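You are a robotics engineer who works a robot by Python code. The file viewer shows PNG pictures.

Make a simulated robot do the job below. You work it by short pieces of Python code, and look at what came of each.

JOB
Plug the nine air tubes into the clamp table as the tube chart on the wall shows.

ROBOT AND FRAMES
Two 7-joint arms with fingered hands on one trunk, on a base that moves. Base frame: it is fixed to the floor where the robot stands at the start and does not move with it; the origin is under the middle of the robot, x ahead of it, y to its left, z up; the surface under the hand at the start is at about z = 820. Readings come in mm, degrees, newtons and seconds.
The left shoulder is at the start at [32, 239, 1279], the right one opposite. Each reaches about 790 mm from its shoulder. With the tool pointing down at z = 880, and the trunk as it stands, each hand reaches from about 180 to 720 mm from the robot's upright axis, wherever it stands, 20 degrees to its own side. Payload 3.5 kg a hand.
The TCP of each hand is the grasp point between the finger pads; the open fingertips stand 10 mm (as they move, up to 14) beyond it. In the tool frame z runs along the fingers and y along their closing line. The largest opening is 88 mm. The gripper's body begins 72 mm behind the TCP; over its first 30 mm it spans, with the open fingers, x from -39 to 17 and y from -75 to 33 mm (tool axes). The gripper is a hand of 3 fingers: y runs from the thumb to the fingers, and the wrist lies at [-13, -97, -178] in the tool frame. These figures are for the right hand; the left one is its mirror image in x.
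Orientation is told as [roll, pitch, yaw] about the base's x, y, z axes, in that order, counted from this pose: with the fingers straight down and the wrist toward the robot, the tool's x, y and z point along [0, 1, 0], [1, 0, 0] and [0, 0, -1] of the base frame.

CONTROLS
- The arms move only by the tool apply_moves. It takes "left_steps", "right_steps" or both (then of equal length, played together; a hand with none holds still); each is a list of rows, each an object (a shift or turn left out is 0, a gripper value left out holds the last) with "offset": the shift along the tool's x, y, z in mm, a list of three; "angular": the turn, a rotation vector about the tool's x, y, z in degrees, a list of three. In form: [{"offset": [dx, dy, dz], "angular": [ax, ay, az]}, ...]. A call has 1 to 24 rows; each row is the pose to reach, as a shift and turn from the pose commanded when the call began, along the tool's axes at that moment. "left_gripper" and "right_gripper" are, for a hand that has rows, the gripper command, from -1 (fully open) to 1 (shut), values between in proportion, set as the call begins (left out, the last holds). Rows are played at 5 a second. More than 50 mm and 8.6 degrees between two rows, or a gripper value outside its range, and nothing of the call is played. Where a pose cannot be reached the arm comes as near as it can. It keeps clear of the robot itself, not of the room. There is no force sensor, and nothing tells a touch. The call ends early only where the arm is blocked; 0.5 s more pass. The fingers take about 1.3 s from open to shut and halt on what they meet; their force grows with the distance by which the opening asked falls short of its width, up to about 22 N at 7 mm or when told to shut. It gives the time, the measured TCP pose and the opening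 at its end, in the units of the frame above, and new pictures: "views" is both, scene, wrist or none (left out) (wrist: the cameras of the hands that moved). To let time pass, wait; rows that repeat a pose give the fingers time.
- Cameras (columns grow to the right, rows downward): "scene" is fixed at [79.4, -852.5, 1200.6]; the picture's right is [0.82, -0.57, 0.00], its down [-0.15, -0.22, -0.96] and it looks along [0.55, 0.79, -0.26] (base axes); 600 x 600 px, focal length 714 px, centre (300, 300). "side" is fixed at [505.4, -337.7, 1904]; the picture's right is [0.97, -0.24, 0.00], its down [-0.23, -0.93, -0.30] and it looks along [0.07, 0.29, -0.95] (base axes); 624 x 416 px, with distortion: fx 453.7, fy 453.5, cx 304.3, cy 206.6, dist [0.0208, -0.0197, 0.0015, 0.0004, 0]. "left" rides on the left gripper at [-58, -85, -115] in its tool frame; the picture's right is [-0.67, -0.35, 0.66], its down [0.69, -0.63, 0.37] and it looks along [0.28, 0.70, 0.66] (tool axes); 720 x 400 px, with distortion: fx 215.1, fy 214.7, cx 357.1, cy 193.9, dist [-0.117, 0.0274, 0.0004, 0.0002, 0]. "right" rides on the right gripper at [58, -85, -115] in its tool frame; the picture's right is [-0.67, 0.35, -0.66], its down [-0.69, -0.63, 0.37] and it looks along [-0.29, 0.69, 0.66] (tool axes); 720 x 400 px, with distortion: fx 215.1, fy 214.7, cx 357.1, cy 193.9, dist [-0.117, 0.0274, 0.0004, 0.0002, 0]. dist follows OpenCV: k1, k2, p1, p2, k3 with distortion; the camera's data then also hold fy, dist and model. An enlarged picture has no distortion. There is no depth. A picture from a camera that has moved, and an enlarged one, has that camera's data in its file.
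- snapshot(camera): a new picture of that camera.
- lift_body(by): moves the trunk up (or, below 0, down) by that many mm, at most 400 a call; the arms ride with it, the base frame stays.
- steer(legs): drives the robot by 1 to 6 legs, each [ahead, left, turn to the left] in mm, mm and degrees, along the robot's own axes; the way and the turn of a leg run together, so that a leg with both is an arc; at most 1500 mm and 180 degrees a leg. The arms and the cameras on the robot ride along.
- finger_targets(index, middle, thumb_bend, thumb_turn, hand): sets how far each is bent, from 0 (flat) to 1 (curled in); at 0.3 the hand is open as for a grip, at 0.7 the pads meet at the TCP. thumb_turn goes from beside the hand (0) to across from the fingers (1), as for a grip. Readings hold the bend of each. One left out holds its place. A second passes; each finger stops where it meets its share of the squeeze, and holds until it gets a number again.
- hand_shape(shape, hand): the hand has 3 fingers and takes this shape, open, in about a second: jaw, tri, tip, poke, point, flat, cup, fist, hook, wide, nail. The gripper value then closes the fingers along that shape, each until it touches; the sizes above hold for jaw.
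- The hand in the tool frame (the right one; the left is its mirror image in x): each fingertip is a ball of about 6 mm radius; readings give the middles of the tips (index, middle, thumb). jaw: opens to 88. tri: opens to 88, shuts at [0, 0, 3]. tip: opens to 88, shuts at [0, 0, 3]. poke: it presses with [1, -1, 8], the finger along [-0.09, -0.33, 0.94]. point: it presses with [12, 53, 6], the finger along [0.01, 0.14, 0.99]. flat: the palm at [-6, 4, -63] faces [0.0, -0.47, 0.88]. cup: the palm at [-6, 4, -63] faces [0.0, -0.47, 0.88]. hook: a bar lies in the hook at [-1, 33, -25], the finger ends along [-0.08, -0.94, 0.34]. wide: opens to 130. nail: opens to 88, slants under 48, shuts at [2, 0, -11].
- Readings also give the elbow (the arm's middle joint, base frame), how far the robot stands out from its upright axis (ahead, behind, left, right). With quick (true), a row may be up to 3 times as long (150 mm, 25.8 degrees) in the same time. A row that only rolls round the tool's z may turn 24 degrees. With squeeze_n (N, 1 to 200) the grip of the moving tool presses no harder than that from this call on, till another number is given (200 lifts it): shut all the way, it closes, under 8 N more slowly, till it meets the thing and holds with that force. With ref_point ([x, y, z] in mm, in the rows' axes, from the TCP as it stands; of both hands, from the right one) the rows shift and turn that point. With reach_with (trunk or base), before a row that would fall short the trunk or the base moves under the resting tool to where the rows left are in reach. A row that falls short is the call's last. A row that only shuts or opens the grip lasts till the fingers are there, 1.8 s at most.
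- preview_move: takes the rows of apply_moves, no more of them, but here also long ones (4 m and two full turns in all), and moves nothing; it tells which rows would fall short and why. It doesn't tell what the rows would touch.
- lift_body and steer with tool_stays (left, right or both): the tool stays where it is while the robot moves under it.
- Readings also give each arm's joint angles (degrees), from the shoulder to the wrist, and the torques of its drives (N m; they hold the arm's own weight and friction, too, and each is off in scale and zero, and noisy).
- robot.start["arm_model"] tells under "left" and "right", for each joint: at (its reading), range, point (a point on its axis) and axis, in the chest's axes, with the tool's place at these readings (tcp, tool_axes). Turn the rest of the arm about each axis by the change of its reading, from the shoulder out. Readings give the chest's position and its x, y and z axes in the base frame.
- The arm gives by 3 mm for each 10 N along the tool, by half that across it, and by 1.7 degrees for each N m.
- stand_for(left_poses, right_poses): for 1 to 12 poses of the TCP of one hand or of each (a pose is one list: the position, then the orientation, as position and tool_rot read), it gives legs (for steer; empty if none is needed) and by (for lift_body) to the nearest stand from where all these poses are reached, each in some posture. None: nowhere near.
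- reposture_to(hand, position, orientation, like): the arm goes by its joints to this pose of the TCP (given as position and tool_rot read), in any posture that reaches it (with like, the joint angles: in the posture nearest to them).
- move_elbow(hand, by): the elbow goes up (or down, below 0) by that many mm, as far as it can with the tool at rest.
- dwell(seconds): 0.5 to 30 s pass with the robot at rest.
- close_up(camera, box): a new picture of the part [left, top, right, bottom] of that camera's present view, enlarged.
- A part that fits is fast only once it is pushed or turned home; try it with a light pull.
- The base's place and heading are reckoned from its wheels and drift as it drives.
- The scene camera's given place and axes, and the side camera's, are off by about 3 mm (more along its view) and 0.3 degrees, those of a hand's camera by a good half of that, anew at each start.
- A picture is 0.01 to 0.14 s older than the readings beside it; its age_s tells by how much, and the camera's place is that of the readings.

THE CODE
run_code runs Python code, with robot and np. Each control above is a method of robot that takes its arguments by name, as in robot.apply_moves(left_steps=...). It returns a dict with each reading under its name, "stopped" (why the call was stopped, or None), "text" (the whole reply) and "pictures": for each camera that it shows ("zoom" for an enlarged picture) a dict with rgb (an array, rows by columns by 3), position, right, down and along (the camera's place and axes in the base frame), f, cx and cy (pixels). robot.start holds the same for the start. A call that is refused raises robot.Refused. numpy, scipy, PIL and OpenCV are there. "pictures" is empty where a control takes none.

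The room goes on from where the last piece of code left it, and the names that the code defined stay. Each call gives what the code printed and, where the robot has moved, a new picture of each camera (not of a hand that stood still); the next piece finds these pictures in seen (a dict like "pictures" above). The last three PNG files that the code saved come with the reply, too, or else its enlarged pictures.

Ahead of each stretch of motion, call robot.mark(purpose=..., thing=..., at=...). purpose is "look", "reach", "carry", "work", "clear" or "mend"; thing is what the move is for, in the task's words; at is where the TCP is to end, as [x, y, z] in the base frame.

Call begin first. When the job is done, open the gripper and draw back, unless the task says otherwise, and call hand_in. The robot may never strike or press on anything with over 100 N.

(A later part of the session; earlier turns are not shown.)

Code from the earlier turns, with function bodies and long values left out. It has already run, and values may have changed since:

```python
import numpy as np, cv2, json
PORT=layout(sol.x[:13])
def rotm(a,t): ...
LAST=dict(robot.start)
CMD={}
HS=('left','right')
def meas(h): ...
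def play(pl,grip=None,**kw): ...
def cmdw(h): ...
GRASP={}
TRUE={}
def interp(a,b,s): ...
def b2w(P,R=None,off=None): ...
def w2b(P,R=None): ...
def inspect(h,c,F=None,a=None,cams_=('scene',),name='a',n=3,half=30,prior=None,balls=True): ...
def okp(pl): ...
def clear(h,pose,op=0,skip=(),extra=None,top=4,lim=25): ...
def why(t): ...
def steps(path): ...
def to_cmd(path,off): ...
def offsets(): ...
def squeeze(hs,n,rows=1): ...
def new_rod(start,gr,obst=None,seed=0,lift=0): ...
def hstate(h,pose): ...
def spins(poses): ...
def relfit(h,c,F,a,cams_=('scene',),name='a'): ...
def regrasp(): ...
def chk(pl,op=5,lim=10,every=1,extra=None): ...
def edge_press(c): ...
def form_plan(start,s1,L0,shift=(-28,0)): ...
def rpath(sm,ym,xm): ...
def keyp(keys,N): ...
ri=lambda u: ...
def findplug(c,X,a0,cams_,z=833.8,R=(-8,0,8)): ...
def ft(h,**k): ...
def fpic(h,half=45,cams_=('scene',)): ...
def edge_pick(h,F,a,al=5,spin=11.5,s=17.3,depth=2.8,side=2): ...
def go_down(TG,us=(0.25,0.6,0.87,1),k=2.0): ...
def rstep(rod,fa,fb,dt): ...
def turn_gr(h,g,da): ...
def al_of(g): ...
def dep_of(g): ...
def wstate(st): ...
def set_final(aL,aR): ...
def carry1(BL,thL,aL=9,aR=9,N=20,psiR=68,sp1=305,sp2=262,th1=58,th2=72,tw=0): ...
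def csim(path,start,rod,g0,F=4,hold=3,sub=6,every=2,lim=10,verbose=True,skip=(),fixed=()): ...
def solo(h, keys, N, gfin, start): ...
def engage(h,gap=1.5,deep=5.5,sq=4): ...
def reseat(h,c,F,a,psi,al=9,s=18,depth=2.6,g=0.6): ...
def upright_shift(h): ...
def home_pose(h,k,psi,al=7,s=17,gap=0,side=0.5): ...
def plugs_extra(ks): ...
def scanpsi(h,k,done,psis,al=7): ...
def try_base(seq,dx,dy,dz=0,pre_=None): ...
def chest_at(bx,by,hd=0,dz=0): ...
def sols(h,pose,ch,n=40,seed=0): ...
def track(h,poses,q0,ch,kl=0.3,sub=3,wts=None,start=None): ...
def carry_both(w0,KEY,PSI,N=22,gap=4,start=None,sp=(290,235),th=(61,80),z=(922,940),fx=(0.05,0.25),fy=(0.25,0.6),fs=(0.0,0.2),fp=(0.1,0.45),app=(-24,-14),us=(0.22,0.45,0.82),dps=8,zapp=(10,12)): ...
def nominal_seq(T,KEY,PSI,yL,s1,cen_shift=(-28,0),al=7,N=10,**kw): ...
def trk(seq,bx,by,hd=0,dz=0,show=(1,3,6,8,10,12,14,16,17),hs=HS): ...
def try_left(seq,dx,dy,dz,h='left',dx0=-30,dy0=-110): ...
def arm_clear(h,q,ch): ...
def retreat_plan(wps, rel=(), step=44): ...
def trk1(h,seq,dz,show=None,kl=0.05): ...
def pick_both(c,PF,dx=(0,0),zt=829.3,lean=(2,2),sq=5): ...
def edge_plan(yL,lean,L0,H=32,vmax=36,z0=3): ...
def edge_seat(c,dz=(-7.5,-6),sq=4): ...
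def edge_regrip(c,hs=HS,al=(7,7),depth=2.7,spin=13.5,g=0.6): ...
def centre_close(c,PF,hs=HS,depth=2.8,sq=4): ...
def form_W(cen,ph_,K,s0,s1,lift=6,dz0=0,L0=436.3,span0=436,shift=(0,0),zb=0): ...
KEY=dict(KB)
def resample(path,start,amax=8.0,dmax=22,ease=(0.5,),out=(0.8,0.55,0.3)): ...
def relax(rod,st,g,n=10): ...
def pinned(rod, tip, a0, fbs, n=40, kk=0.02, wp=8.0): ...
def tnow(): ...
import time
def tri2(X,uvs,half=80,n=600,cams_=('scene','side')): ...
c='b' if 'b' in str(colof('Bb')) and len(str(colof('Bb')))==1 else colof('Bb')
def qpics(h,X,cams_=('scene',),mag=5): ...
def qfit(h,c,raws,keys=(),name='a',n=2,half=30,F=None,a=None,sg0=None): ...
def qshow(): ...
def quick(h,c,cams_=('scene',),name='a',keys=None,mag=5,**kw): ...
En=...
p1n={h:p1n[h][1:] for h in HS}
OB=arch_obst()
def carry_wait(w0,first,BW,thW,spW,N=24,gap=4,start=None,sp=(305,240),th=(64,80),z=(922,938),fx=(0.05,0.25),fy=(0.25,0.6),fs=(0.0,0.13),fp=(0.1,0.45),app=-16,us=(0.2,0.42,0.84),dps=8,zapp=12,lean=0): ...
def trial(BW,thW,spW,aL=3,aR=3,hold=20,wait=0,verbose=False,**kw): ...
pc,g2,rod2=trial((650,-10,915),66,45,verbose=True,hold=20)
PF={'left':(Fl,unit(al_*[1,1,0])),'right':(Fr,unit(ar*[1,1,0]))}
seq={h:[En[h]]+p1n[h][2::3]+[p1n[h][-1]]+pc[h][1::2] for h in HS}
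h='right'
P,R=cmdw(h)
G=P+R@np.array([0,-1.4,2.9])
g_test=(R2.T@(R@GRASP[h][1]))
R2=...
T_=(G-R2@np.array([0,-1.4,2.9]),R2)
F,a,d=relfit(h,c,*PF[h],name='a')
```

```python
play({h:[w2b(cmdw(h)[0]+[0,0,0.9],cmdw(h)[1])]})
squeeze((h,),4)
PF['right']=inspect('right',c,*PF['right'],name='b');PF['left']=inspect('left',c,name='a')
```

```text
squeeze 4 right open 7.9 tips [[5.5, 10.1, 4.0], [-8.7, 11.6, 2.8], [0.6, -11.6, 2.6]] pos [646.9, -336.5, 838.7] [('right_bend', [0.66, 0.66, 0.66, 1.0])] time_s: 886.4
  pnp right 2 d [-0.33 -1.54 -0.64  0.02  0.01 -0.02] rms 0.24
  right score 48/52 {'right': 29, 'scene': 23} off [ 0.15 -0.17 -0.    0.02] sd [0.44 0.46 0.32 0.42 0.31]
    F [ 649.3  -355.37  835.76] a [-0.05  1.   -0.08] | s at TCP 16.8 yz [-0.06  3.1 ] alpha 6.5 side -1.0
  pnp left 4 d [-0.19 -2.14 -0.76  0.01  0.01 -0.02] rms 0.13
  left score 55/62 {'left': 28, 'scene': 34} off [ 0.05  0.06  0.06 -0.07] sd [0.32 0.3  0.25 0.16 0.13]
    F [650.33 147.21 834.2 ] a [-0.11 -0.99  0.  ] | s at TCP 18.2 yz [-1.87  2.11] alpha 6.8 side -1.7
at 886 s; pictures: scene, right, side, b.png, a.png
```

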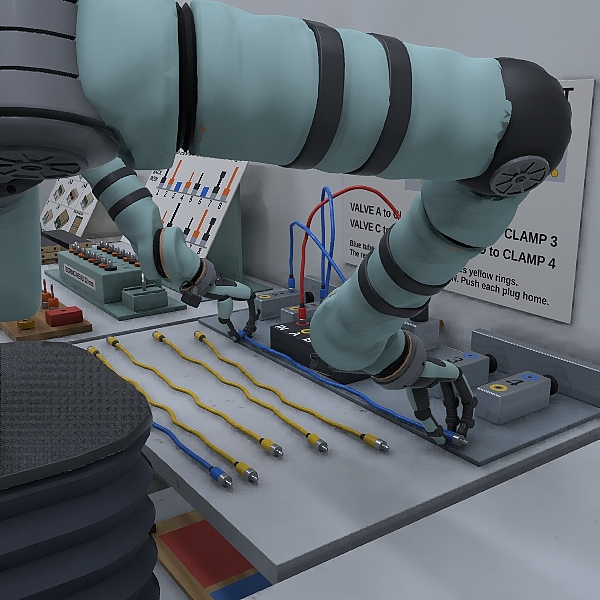

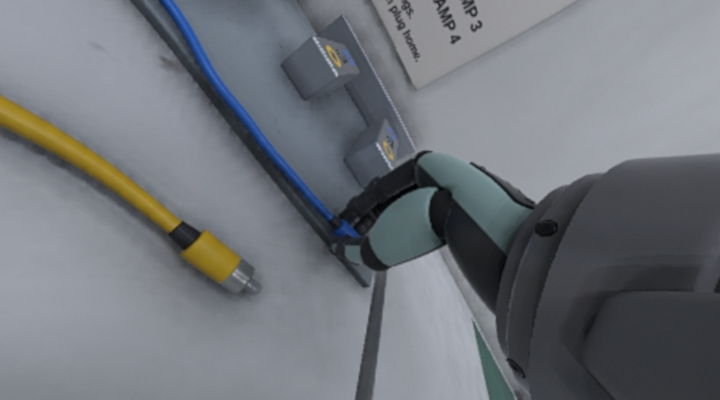

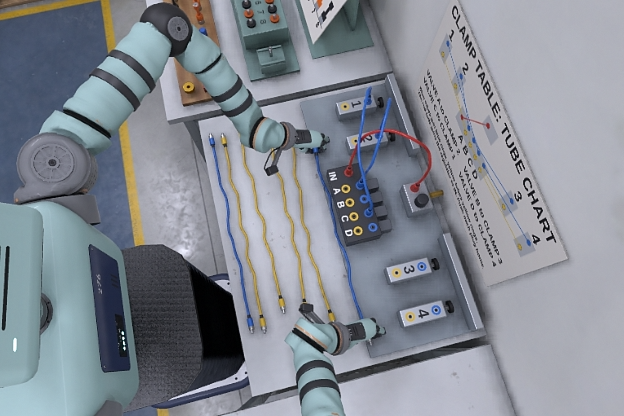

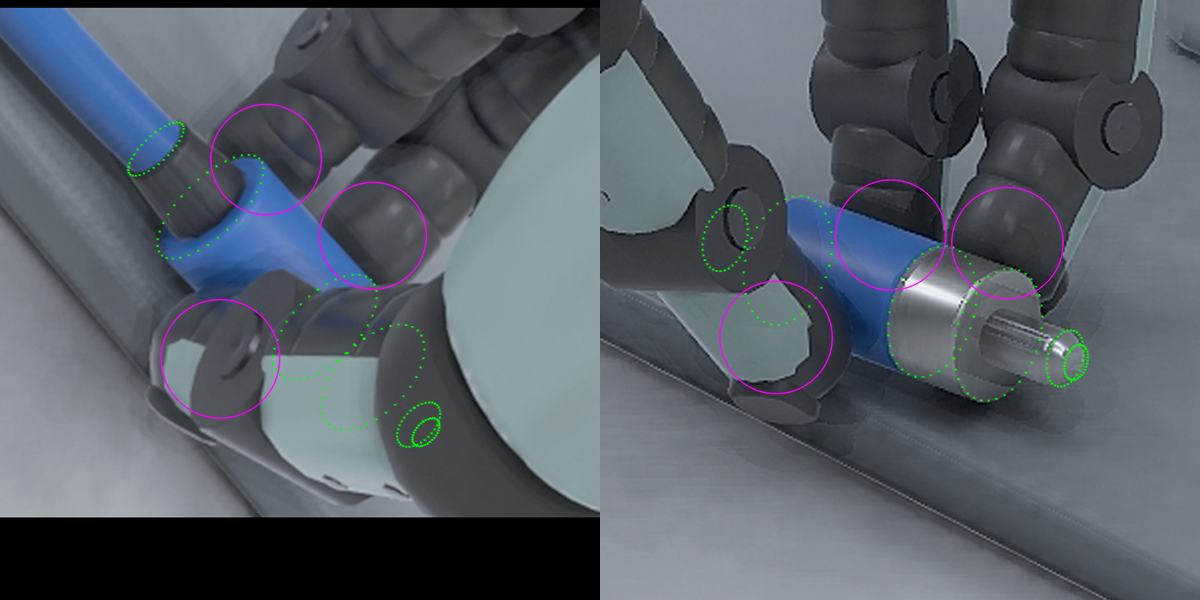

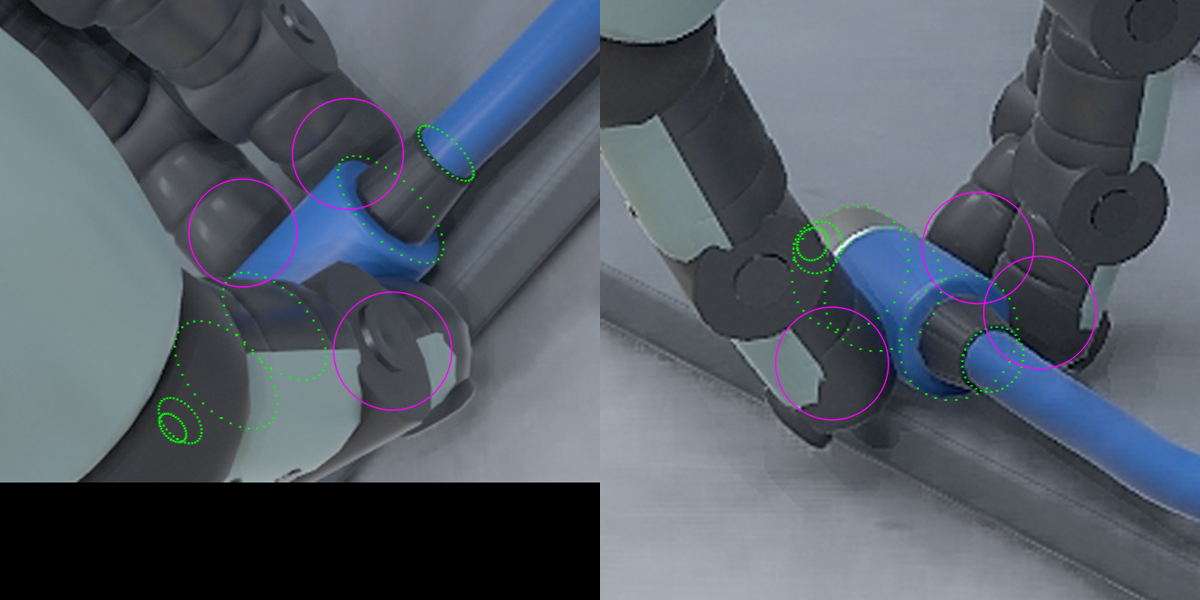

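```python
h='left';P,R=cmdw(h);T_=(P+[-0.3,1.0,1.5],R)
robot.mark(purpose='work',thing='seat the left plug in the fingers',at=[float(v) for v in T_[0]])
play({h:[w2b(P,R),w2b(*interp((P,R),T_,0.6)),w2b(*T_)]},grip={h:0.64})
F,a,d=relfit(h,c,*PF[h],name='a');PF[h]=(F,a);print(F,a,LAST[h+'_fingertips'])
```

```text
left score 59/71 s17.5 in tool [-1.1 -1.2  5. ] a [-0.99 -0.07 -0.12] tcp [649.58 130.38 839.01]
[652.   147.2  833.89] [-0.14 -0.99 -0.  ] [[-5.0, 13.9, 4.6], [10.6, 13.5, 3.5], [0.0, -14.8, 3.5]]
at 888 s; pictures: scene, left, side, a.png
```

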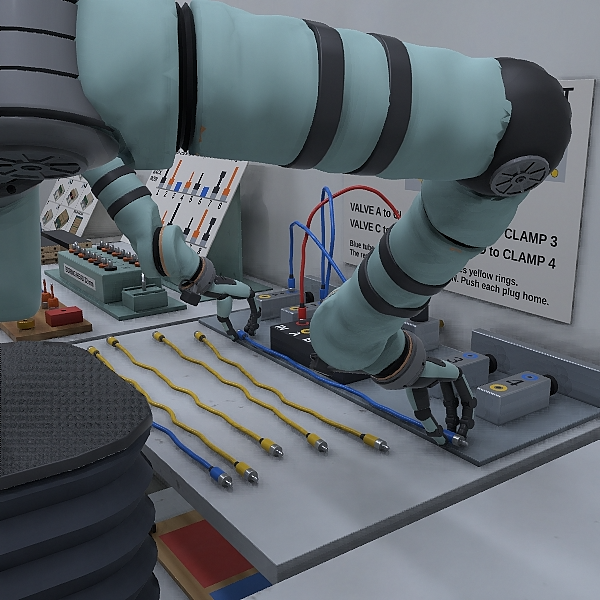

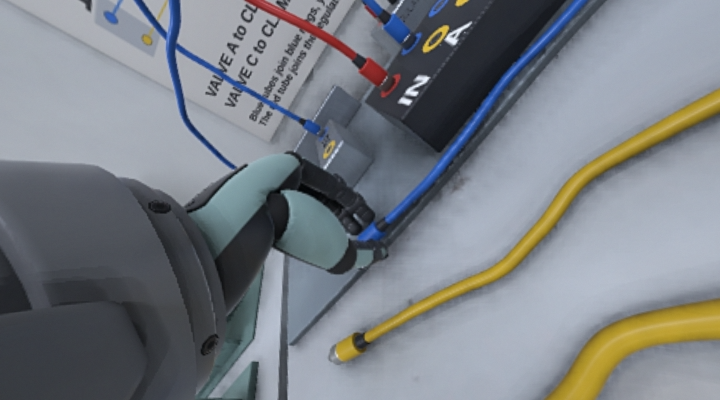

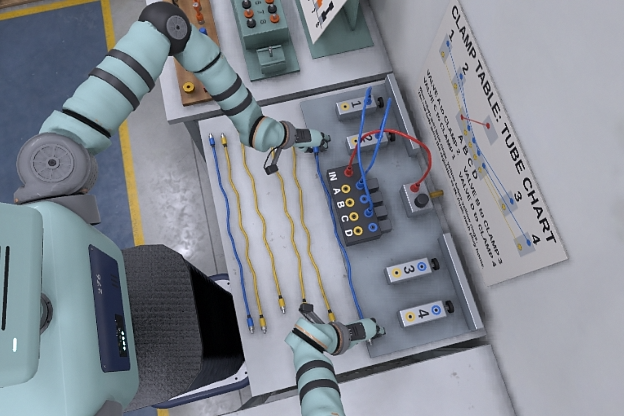

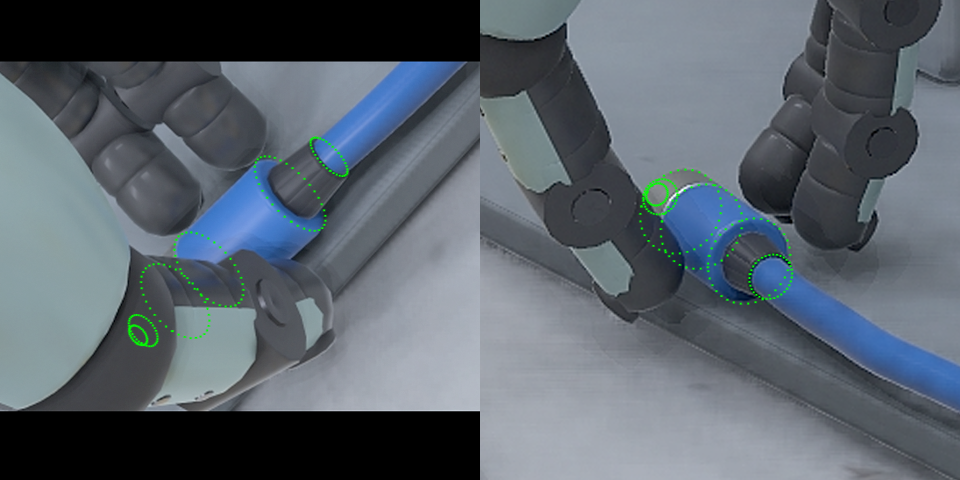

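```python
squeeze(('left',),4)
PF['left']=inspect('left',c,*PF['left'],name='a');PF['right']=inspect('right',c,name='b')
```

```text
squeeze 4 left open 7.9 tips [[-5.0, 10.0, 4.0], [10.2, 10.9, 2.7], [0.4, -11.2, 3.4]] pos [646.5, 130.3, 839.1] [('left_bend', [0.65, 0.66, 0.66, 1.0])] time_s: 889.0
  pnp left 3 d [ 0.58  0.13 -0.01  0.01 -0.   -0.01] rms 0.22
  left score 54/64 {'left': 29, 'scene': 35} off [ 0.05  0.17  0.02 -0.01] sd [0.46 0.67 0.34 0.18 0.14]
    F [651.08 147.36 834.2 ] a [-0.09 -1.   -0.01] | s at TCP 16.6 yz [-0.64  4.72] alpha 5.8 side -0.9
  pnp right 2 d [-0.38 -1.59 -0.64  0.02  0.01 -0.02] rms 0.25
  right score 48/52 {'right': 29, 'scene': 23} off [ 0.13 -0.15  0.    0.02] sd [0.44 0.46 0.32 0.41 0.3 ]
    F [ 649.19 -355.46  834.85] a [-0.05  1.   -0.05] | s at TCP 16.8 yz [-0.2   3.42] alpha 8.5 side -0.5
at 889 s; pictures: scene, left, side, a.png, b.png
```

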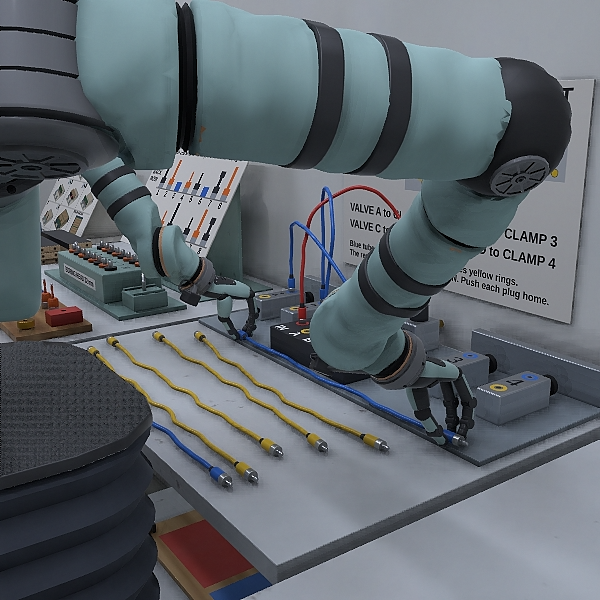

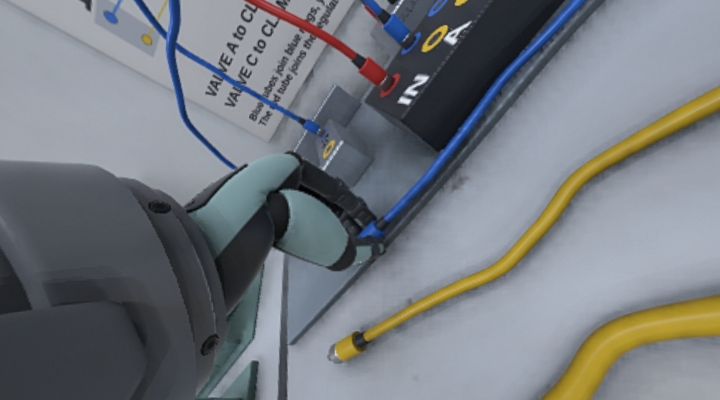

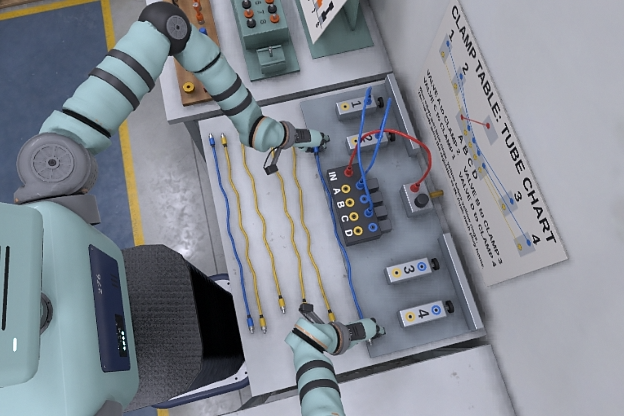

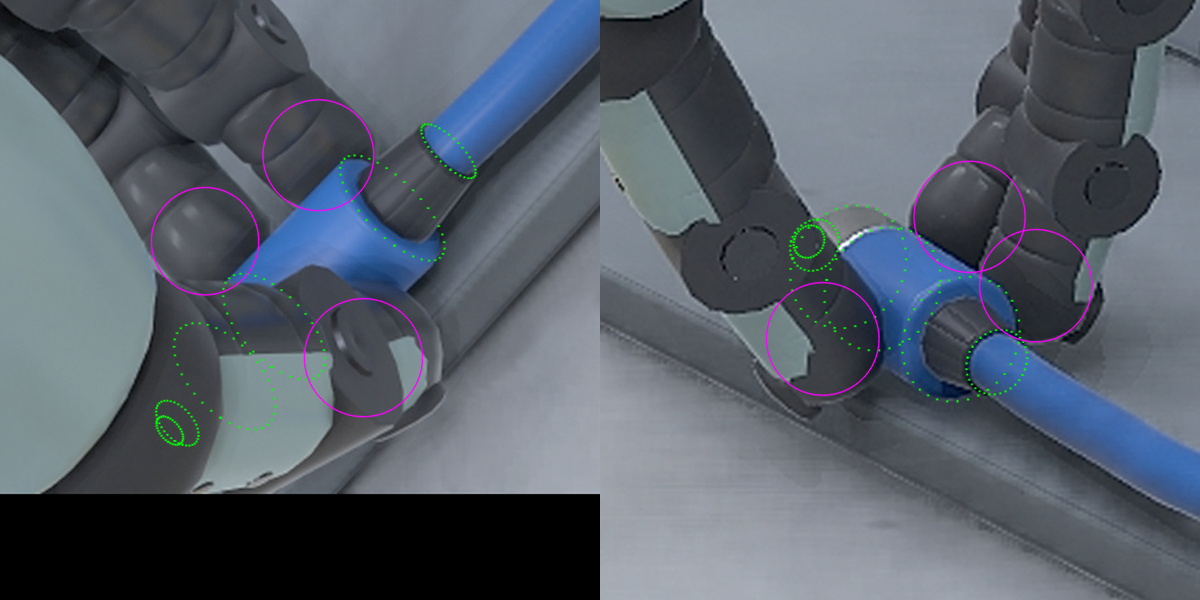

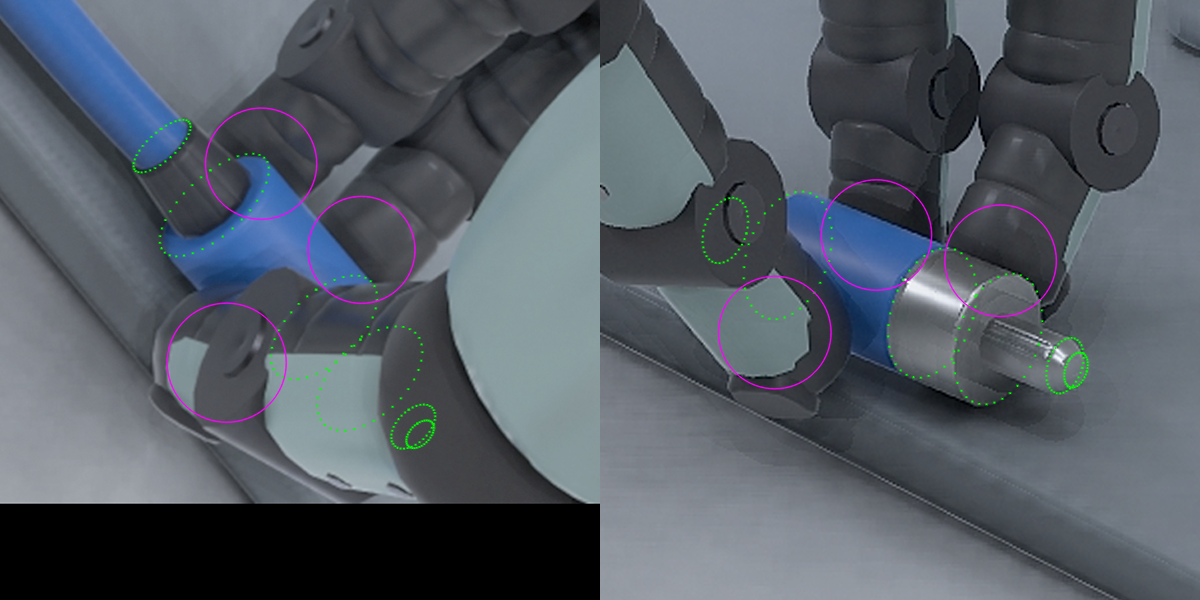

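```python
robot.mark(purpose='work',thing='seat the plugs in the fingers',at=[float(v) for v in cmdw('left')[0]])
play({h:[w2b(cmdw(h)[0]-[0,0,d*k],cmdw(h)[1]) for k in (0.6,1,1,1,0.5)] for h,d in zip(HS,(3.0,1.3))},squeeze_n=4)
for h,nm in zip(HS,'ab'): PF[h]=inspect(h,c,name=nm)
print(LAST['time_s'])
```

```text
pnp left 4 d [ 0.73 -0.76 -0.08 -0.01  0.01 -0.  ] rms 0.21
  left score 57/65 {'left': 29, 'scene': 36} off [ 0.02  0.04  0.04 -0.03] sd [0.31 0.3  0.25 0.15 0.12]
    F [651.23 147.5  833.73] a [-0.11 -0.99 -0.  ] | s at TCP 16.8 yz [-0.04  4.17] alpha 6.7 side -2.0
  pnp right 0 d [0. 0. 0. 0. 0. 0.] rms None
  right score 48/51 {'right': 28, 'scene': 23} off [-0.18  0.17  0.01 -0.03] sd [0.43 0.46 0.32 0.43 0.3 ]
    F [ 647.63 -356.08  834.45] a [-0.04  1.   -0.02] | s at TCP 16.9 yz [-1.37  2.25] alpha 9.7 side -0.0
890.3
at 890 s; pictures: scene, side, a.png, b.png
```

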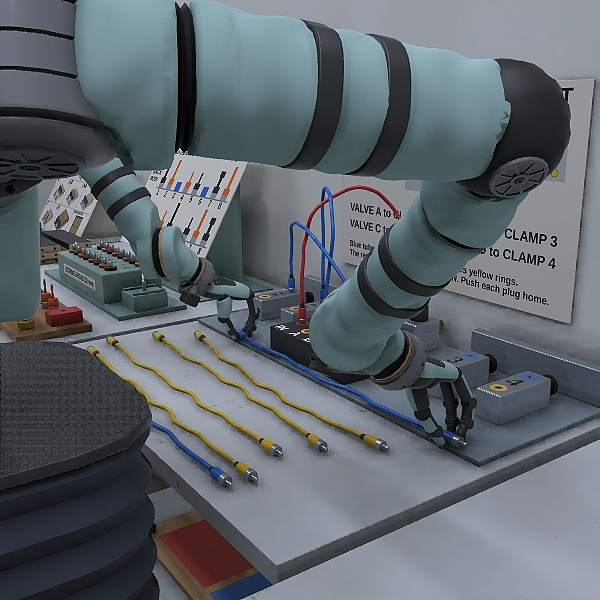

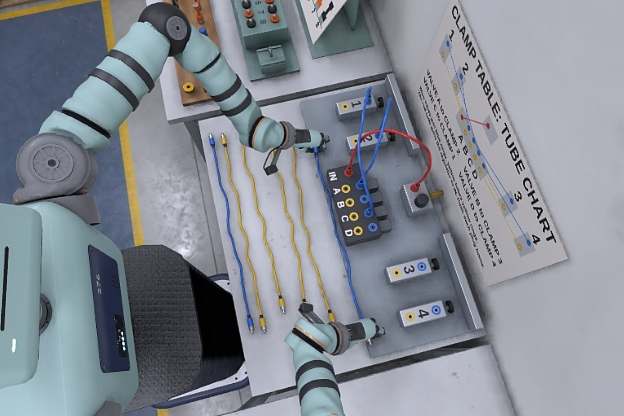

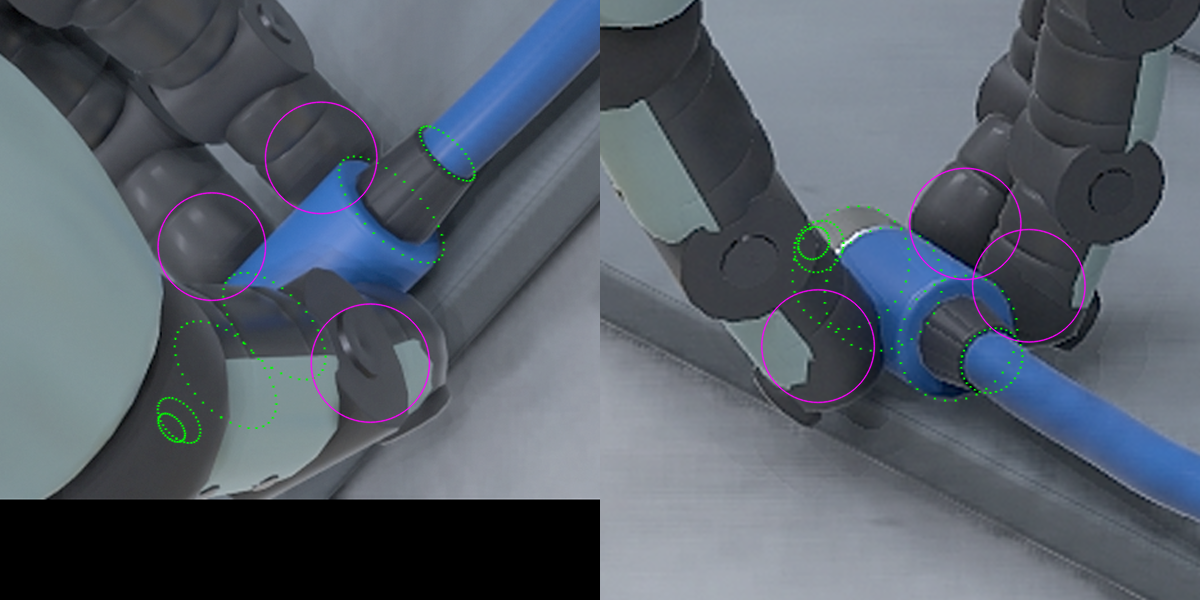

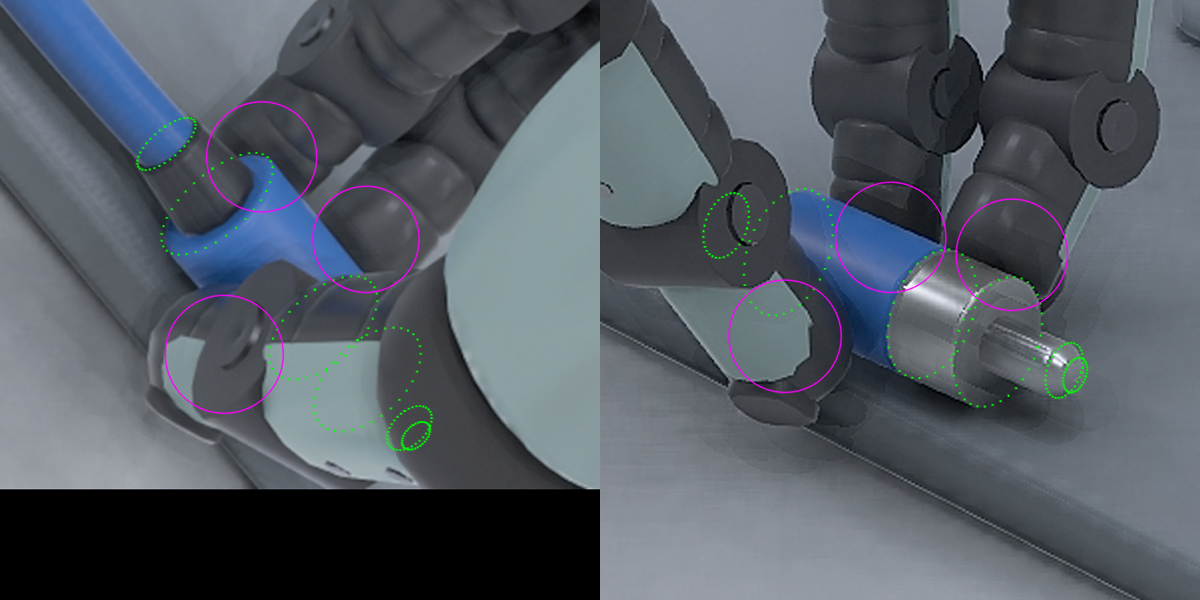

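```python
play({'left':[w2b(cmdw('left')[0]-[0,0,d],cmdw('left')[1]) for d in (1.8,2.8,2.8,2.2,0.2)]},squeeze_n=4)
for h,nm in zip(HS,'ab'): PF[h]=inspect(h,c,name=nm);print(LAST[h+'_fingertips'],LAST[h+'_opening'])
print(LAST['time_s'],offsets()['left'][0],offsets()['right'][0])
```

```text
pnp left 4 d [ 0.67 -0.32 -0.01 -0.01  0.01 -0.01] rms 0.19
  left score 55/65 {'left': 29, 'scene': 36} off [ 0.01  0.04  0.04 -0.02] sd [0.32 0.3  0.25 0.16 0.13]
    F [651.27 147.61 833.66] a [-0.11 -0.99  0.  ] | s at TCP 16.7 yz [0.04 4.07] alpha 6.8 side -1.9
[[-5.2, 9.8, 3.0], [10.2, 10.9, 2.7], [0.4, -11.2, 3.4]] 8.9
  pnp right 0 d [0. 0. 0. 0. 0. 0.] rms None
  right score 48/51 {'right': 28, 'scene': 23} off [-0.17  0.16  0.01 -0.03] sd [0.44 0.45 0.32 0.42 0.3 ]
    F [ 647.54 -356.11  834.43] a [-0.05  1.   -0.02] | s at TCP 16.9 yz [-1.39  2.22] alpha 9.9 side -0.2
[[5.7, 8.9, 3.9], [-9.0, 10.2, 3.5], [0.2, -12.1, 2.3]] 6.4
891.6 [-0.25 -0.94  0.07] [1.27 2.52 1.03]
at 892 s; pictures: scene, side, a.png, b.png
```

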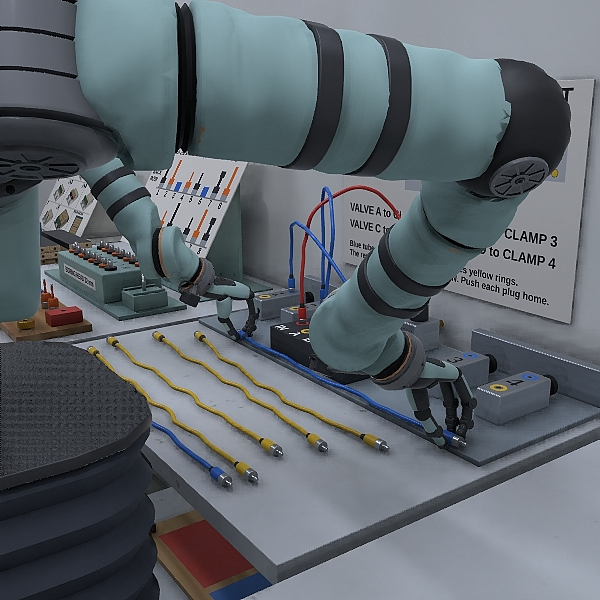

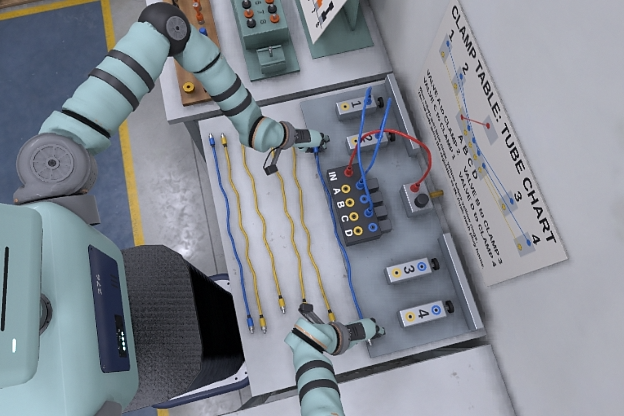

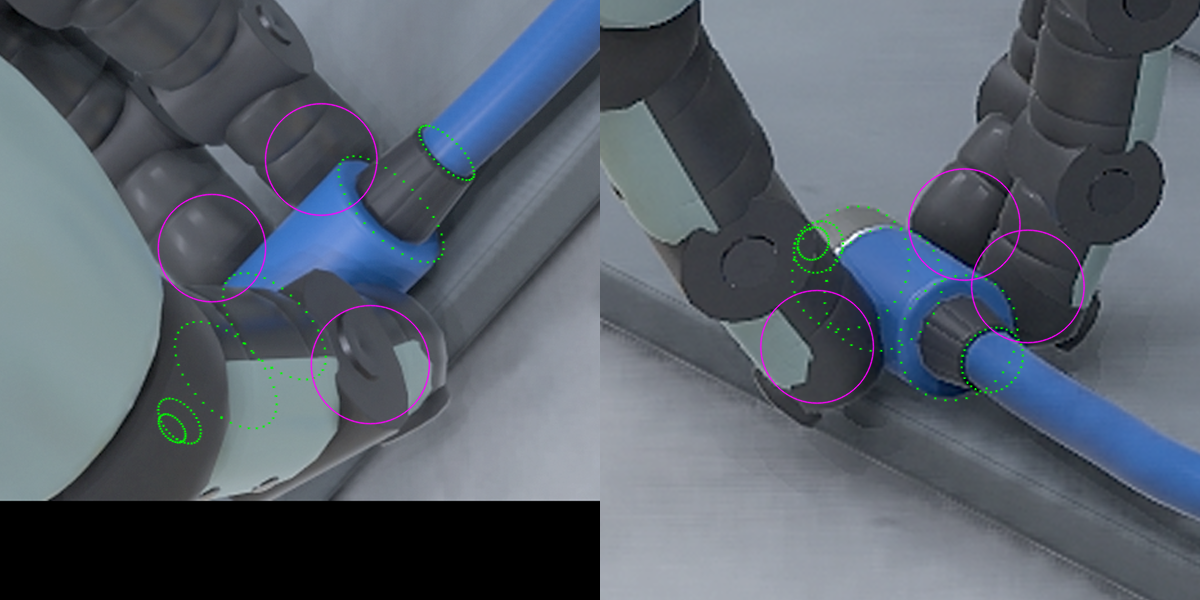

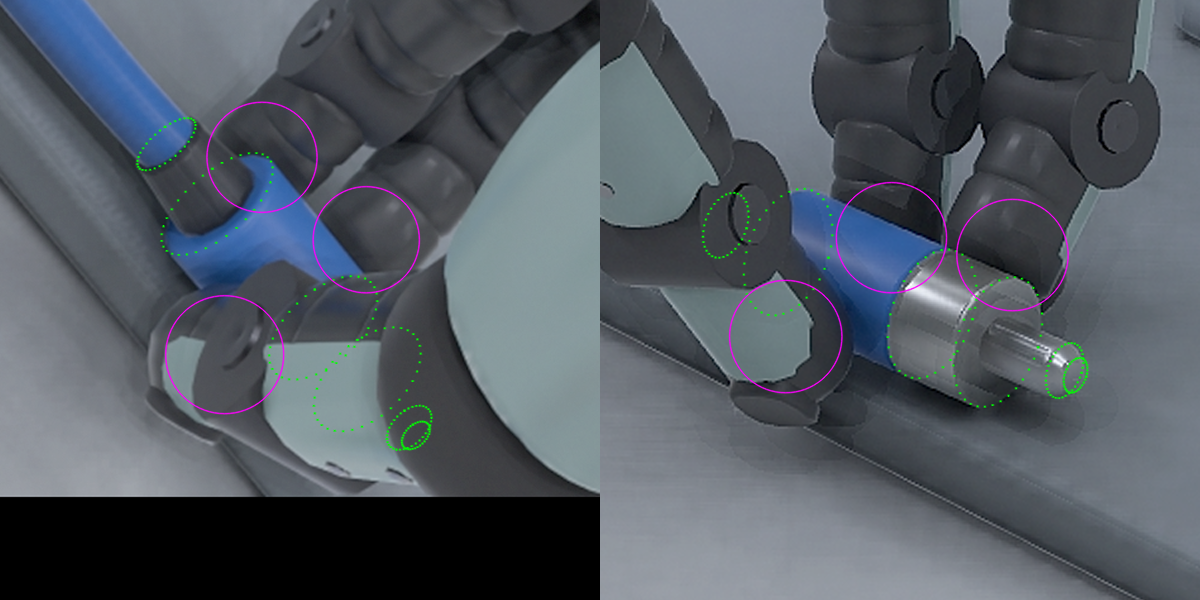

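```python
play({'left':[w2b(cmdw('left')[0]-[0,0,d],cmdw('left')[1]) for d in (3,5.2,6,3,-0.5)]},squeeze_n=4)
for h,nm in zip(HS[:1],'ab'): PF[h]=inspect(h,c,name=nm);print(LAST[h+'_fingertips'],LAST[h+'_opening'])
print(LAST['time_s'],offsets()['left'][0],offsets()['right'][0])
```

```text
pnp left 4 d [ 1.28 -0.04  0.18 -0.01 -0.01 -0.01] rms 0.3
  left score 57/64 {'left': 29, 'scene': 35} off [-0.01 -0.01 -0.    0.01] sd [0.31 0.29 0.24 0.16 0.12]
    F [651.39 148.45 833.64] a [-0.11 -0.99  0.02] | s at TCP 16.9 yz [0.08 3.53] alpha 7.9 side -1.7
[[-5.2, 9.8, 3.0], [10.2, 10.9, 2.7], [0.4, -11.2, 3.4]] 8.9
892.9 [-0.43 -1.63  0.81] [1.27 2.52 1.03]
at 893 s; pictures: scene, side, a.png
```

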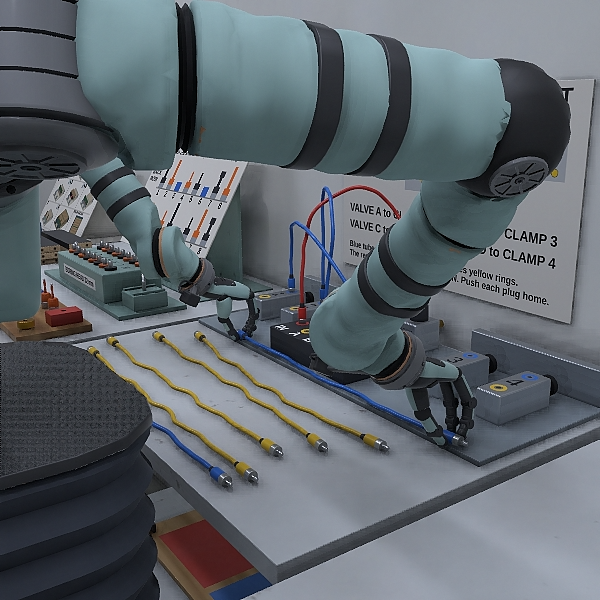

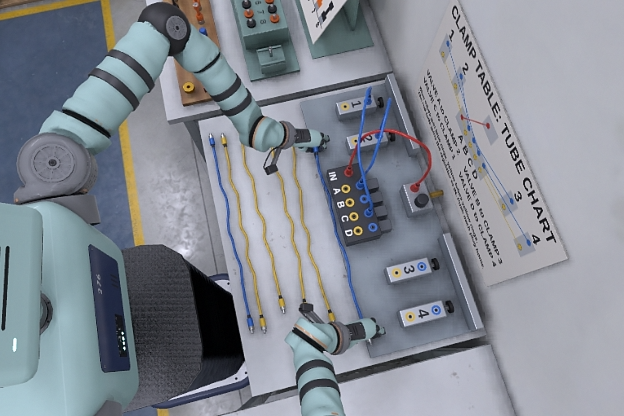

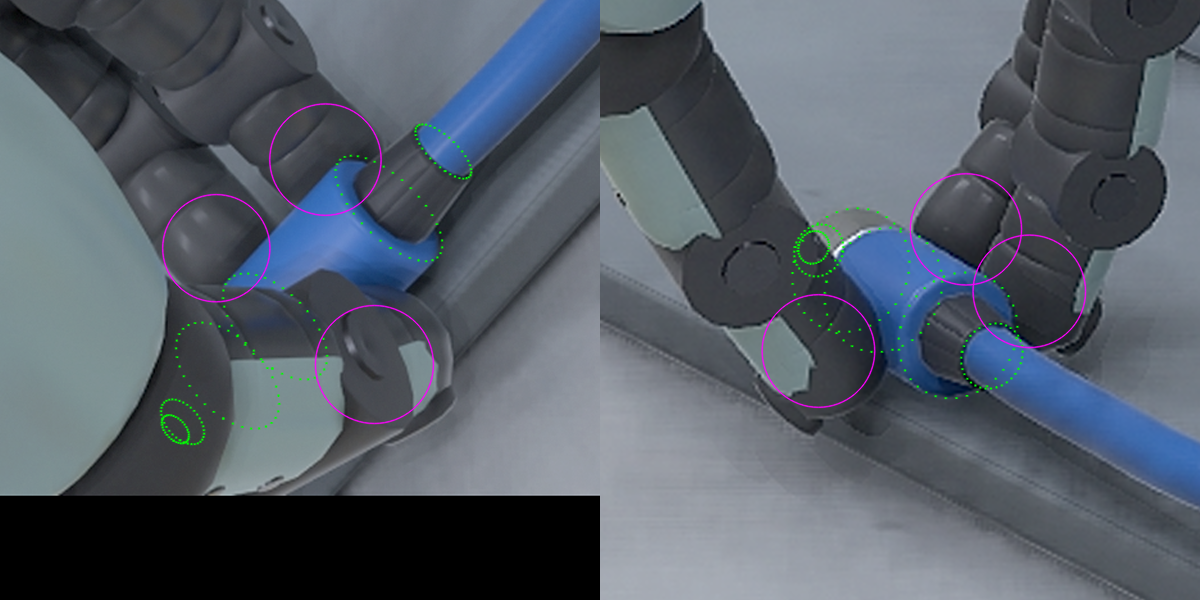

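```python
start,w_=regrasp();print(np.round(w_,1),spins(start)[2]);off=offsets()
p1,w0=form_plan(start,-20,L0=436,shift=(-30,0));p1={h:p1[h][1:] for h in HS};pl1=to_cmd(p1,off)
ok,t=okp(pl1);print(why(t),steps({h:[CMD[h]]+pl1[h] for h in HS}));chk(pl1,op=2,lim=6)
print([round(float(np.linalg.norm(hstate('left',a)[0]-hstate('right',b)[0])),1) for a,b in zip(p1['left'],p1['right'])])
print([hstate('left',a)[0].round().tolist() for a in p1['left']])
g0={h:GRASP[h] for h in HS};rod0=new_rod(start,g0,obst=OB);g1,rod1,o1=csim(p1,start,rod0,g0,hold=5,every=3)
```

```text
[   0.   647.6  114.7  834.3  646.  -322.2  833.7    1.1   -1.2   12.2   12.9] 436.8281103776069
ok {'left': (np.float64(9.6), np.float64(7.6)), 'right': (np.float64(9.7), np.float64(8.0))}
  left []
  right [(0, (5.5, 'index', 'plate'))]
[435.0, 434.5, 433.2, 431.2, 429.0, 426.0, 421.0, 413.0, 402.0, 388.0, 370.0]
[[647.0, 114.0, 842.0], [642.0, 114.0, 850.0], [635.0, 113.0, 855.0], [627.0, 112.0, 860.0], [620.0, 111.0, 864.0], [618.0, 109.0, 866.0], [618.0, 107.0, 866.0], [618.0, 103.0, 867.0], [618.0, 97.0, 868.0], [617.0, 90.0, 869.0], [617.0, 81.0, 870.0]]
 3 L al -8.1 tw -0.3 sd +1.1 a= 6.0 | R al -8.2 tw -0.3 sd -1.3 a= 8.2 | mid [ 636. -104.  859.] gap 76 [] []
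 6 L al -7.7 tw -0.4 sd -0.4 a= 3.7 | R al -7.8 tw -0.1 sd +0.3 a= 6.0 | mid [ 618. -104.  896.] gap 85 [] []
 9 L al -0.1 tw -0.1 sd +0.3 a= 3.1 | R al -0.2 tw -0.1 sd -0.5 a= 5.5 | mid [ 613. -105.  936.] gap 86 [] []
12 L al +0.4 tw -0.1 sd +0.7 a= 3.6 | R al +0.3 tw -0.1 sd -0.8 a= 6.1 | mid [ 613. -104.  970.] gap 86 [] []
15 L al +0.2 tw -0.1 sd +0.6 a= 3.9 | R al +0.2 tw -0.1 sd -0.7 a= 6.6 | mid [ 614. -104.  970.] gap 86 [] []
16 L al +0.2 tw -0.0 sd +0.5 a= 4.0 | R al +0.1 tw -0.1 sd -0.7 a= 6.7 | mid [ 614. -104.  970.] gap 86 [] []
at 893 s; pictures: scene, side
```

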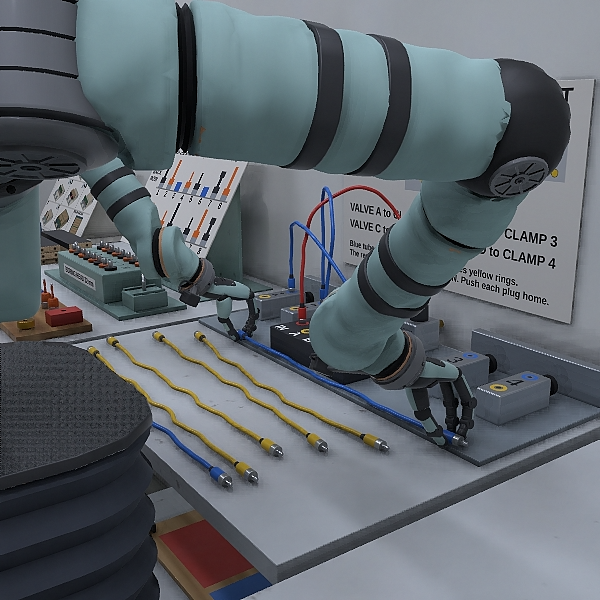

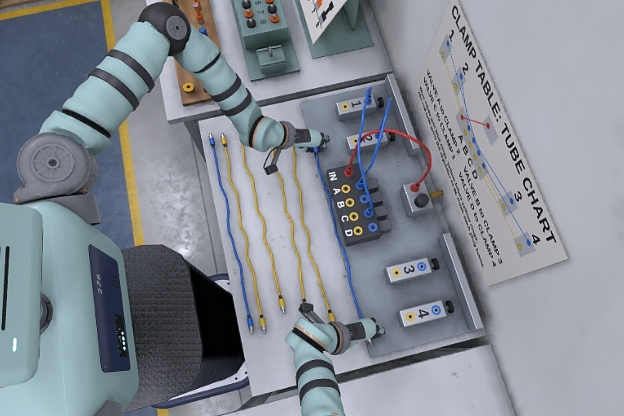

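```python
robot.mark(purpose='carry',thing='the blue tube for B-3',at=[float(v) for v in pl1['right'][-1][0]])
for h in HS: GRASP[h]=g1[h]
play(pl1,squeeze_n=4)
def qboth(c,cams_={'left':('scene',),'right':('scene',)},hs=HS,**kw):
    R_={}
    for h in hs:
        P,R=b2w(*meas(h));Ft,at=GRASP[h];F=P+R@Ft;near=np.linalg.norm(F-PORT[KEY[h]])<30;R_[h]=(qpics(h,F+R@at*(8 if near else 17),cams_[h],5 if near else 6),near)
    return {h:qfit(h,c,R_[h][0],keys=[KEY[h]] if R_[h][1] else (),name='a' if h=='left' else 'b',**kw) for h in hs}
t0=time.time();Q=qboth(c);print(time.time()-t0);qshow()
```

```text
left score 59/67 rings 0 {'left': 29, 'scene': 38} off [ 0.2  0.5  0.  -0. ] sd [0.34 0.52 0.27 0.1  0.13]
    s 16.8 yz [-0.9  4. ] alpha 5.4 side -3.0 | tip [-107.93  148.76  -28.81] tilt [ -2.  -40.5] open 4.8 t 895.5
  right score 50/53 rings 0 {'right': 29, 'scene': 24} off [ 0.9  0.1 -0.1 -0. ] sd [0.57 0.61 0.42 0.2  0.27]
    s 17.3 yz [-0.6  3.6] alpha 7.6 side -3.0 | tip [-187.1   -91.21  -29.36] tilt [-3.4 39.9] open 6.4 t 895.5
13.8572518825531
at 896 s; pictures: scene, right, left, side, a.png, b.png
```

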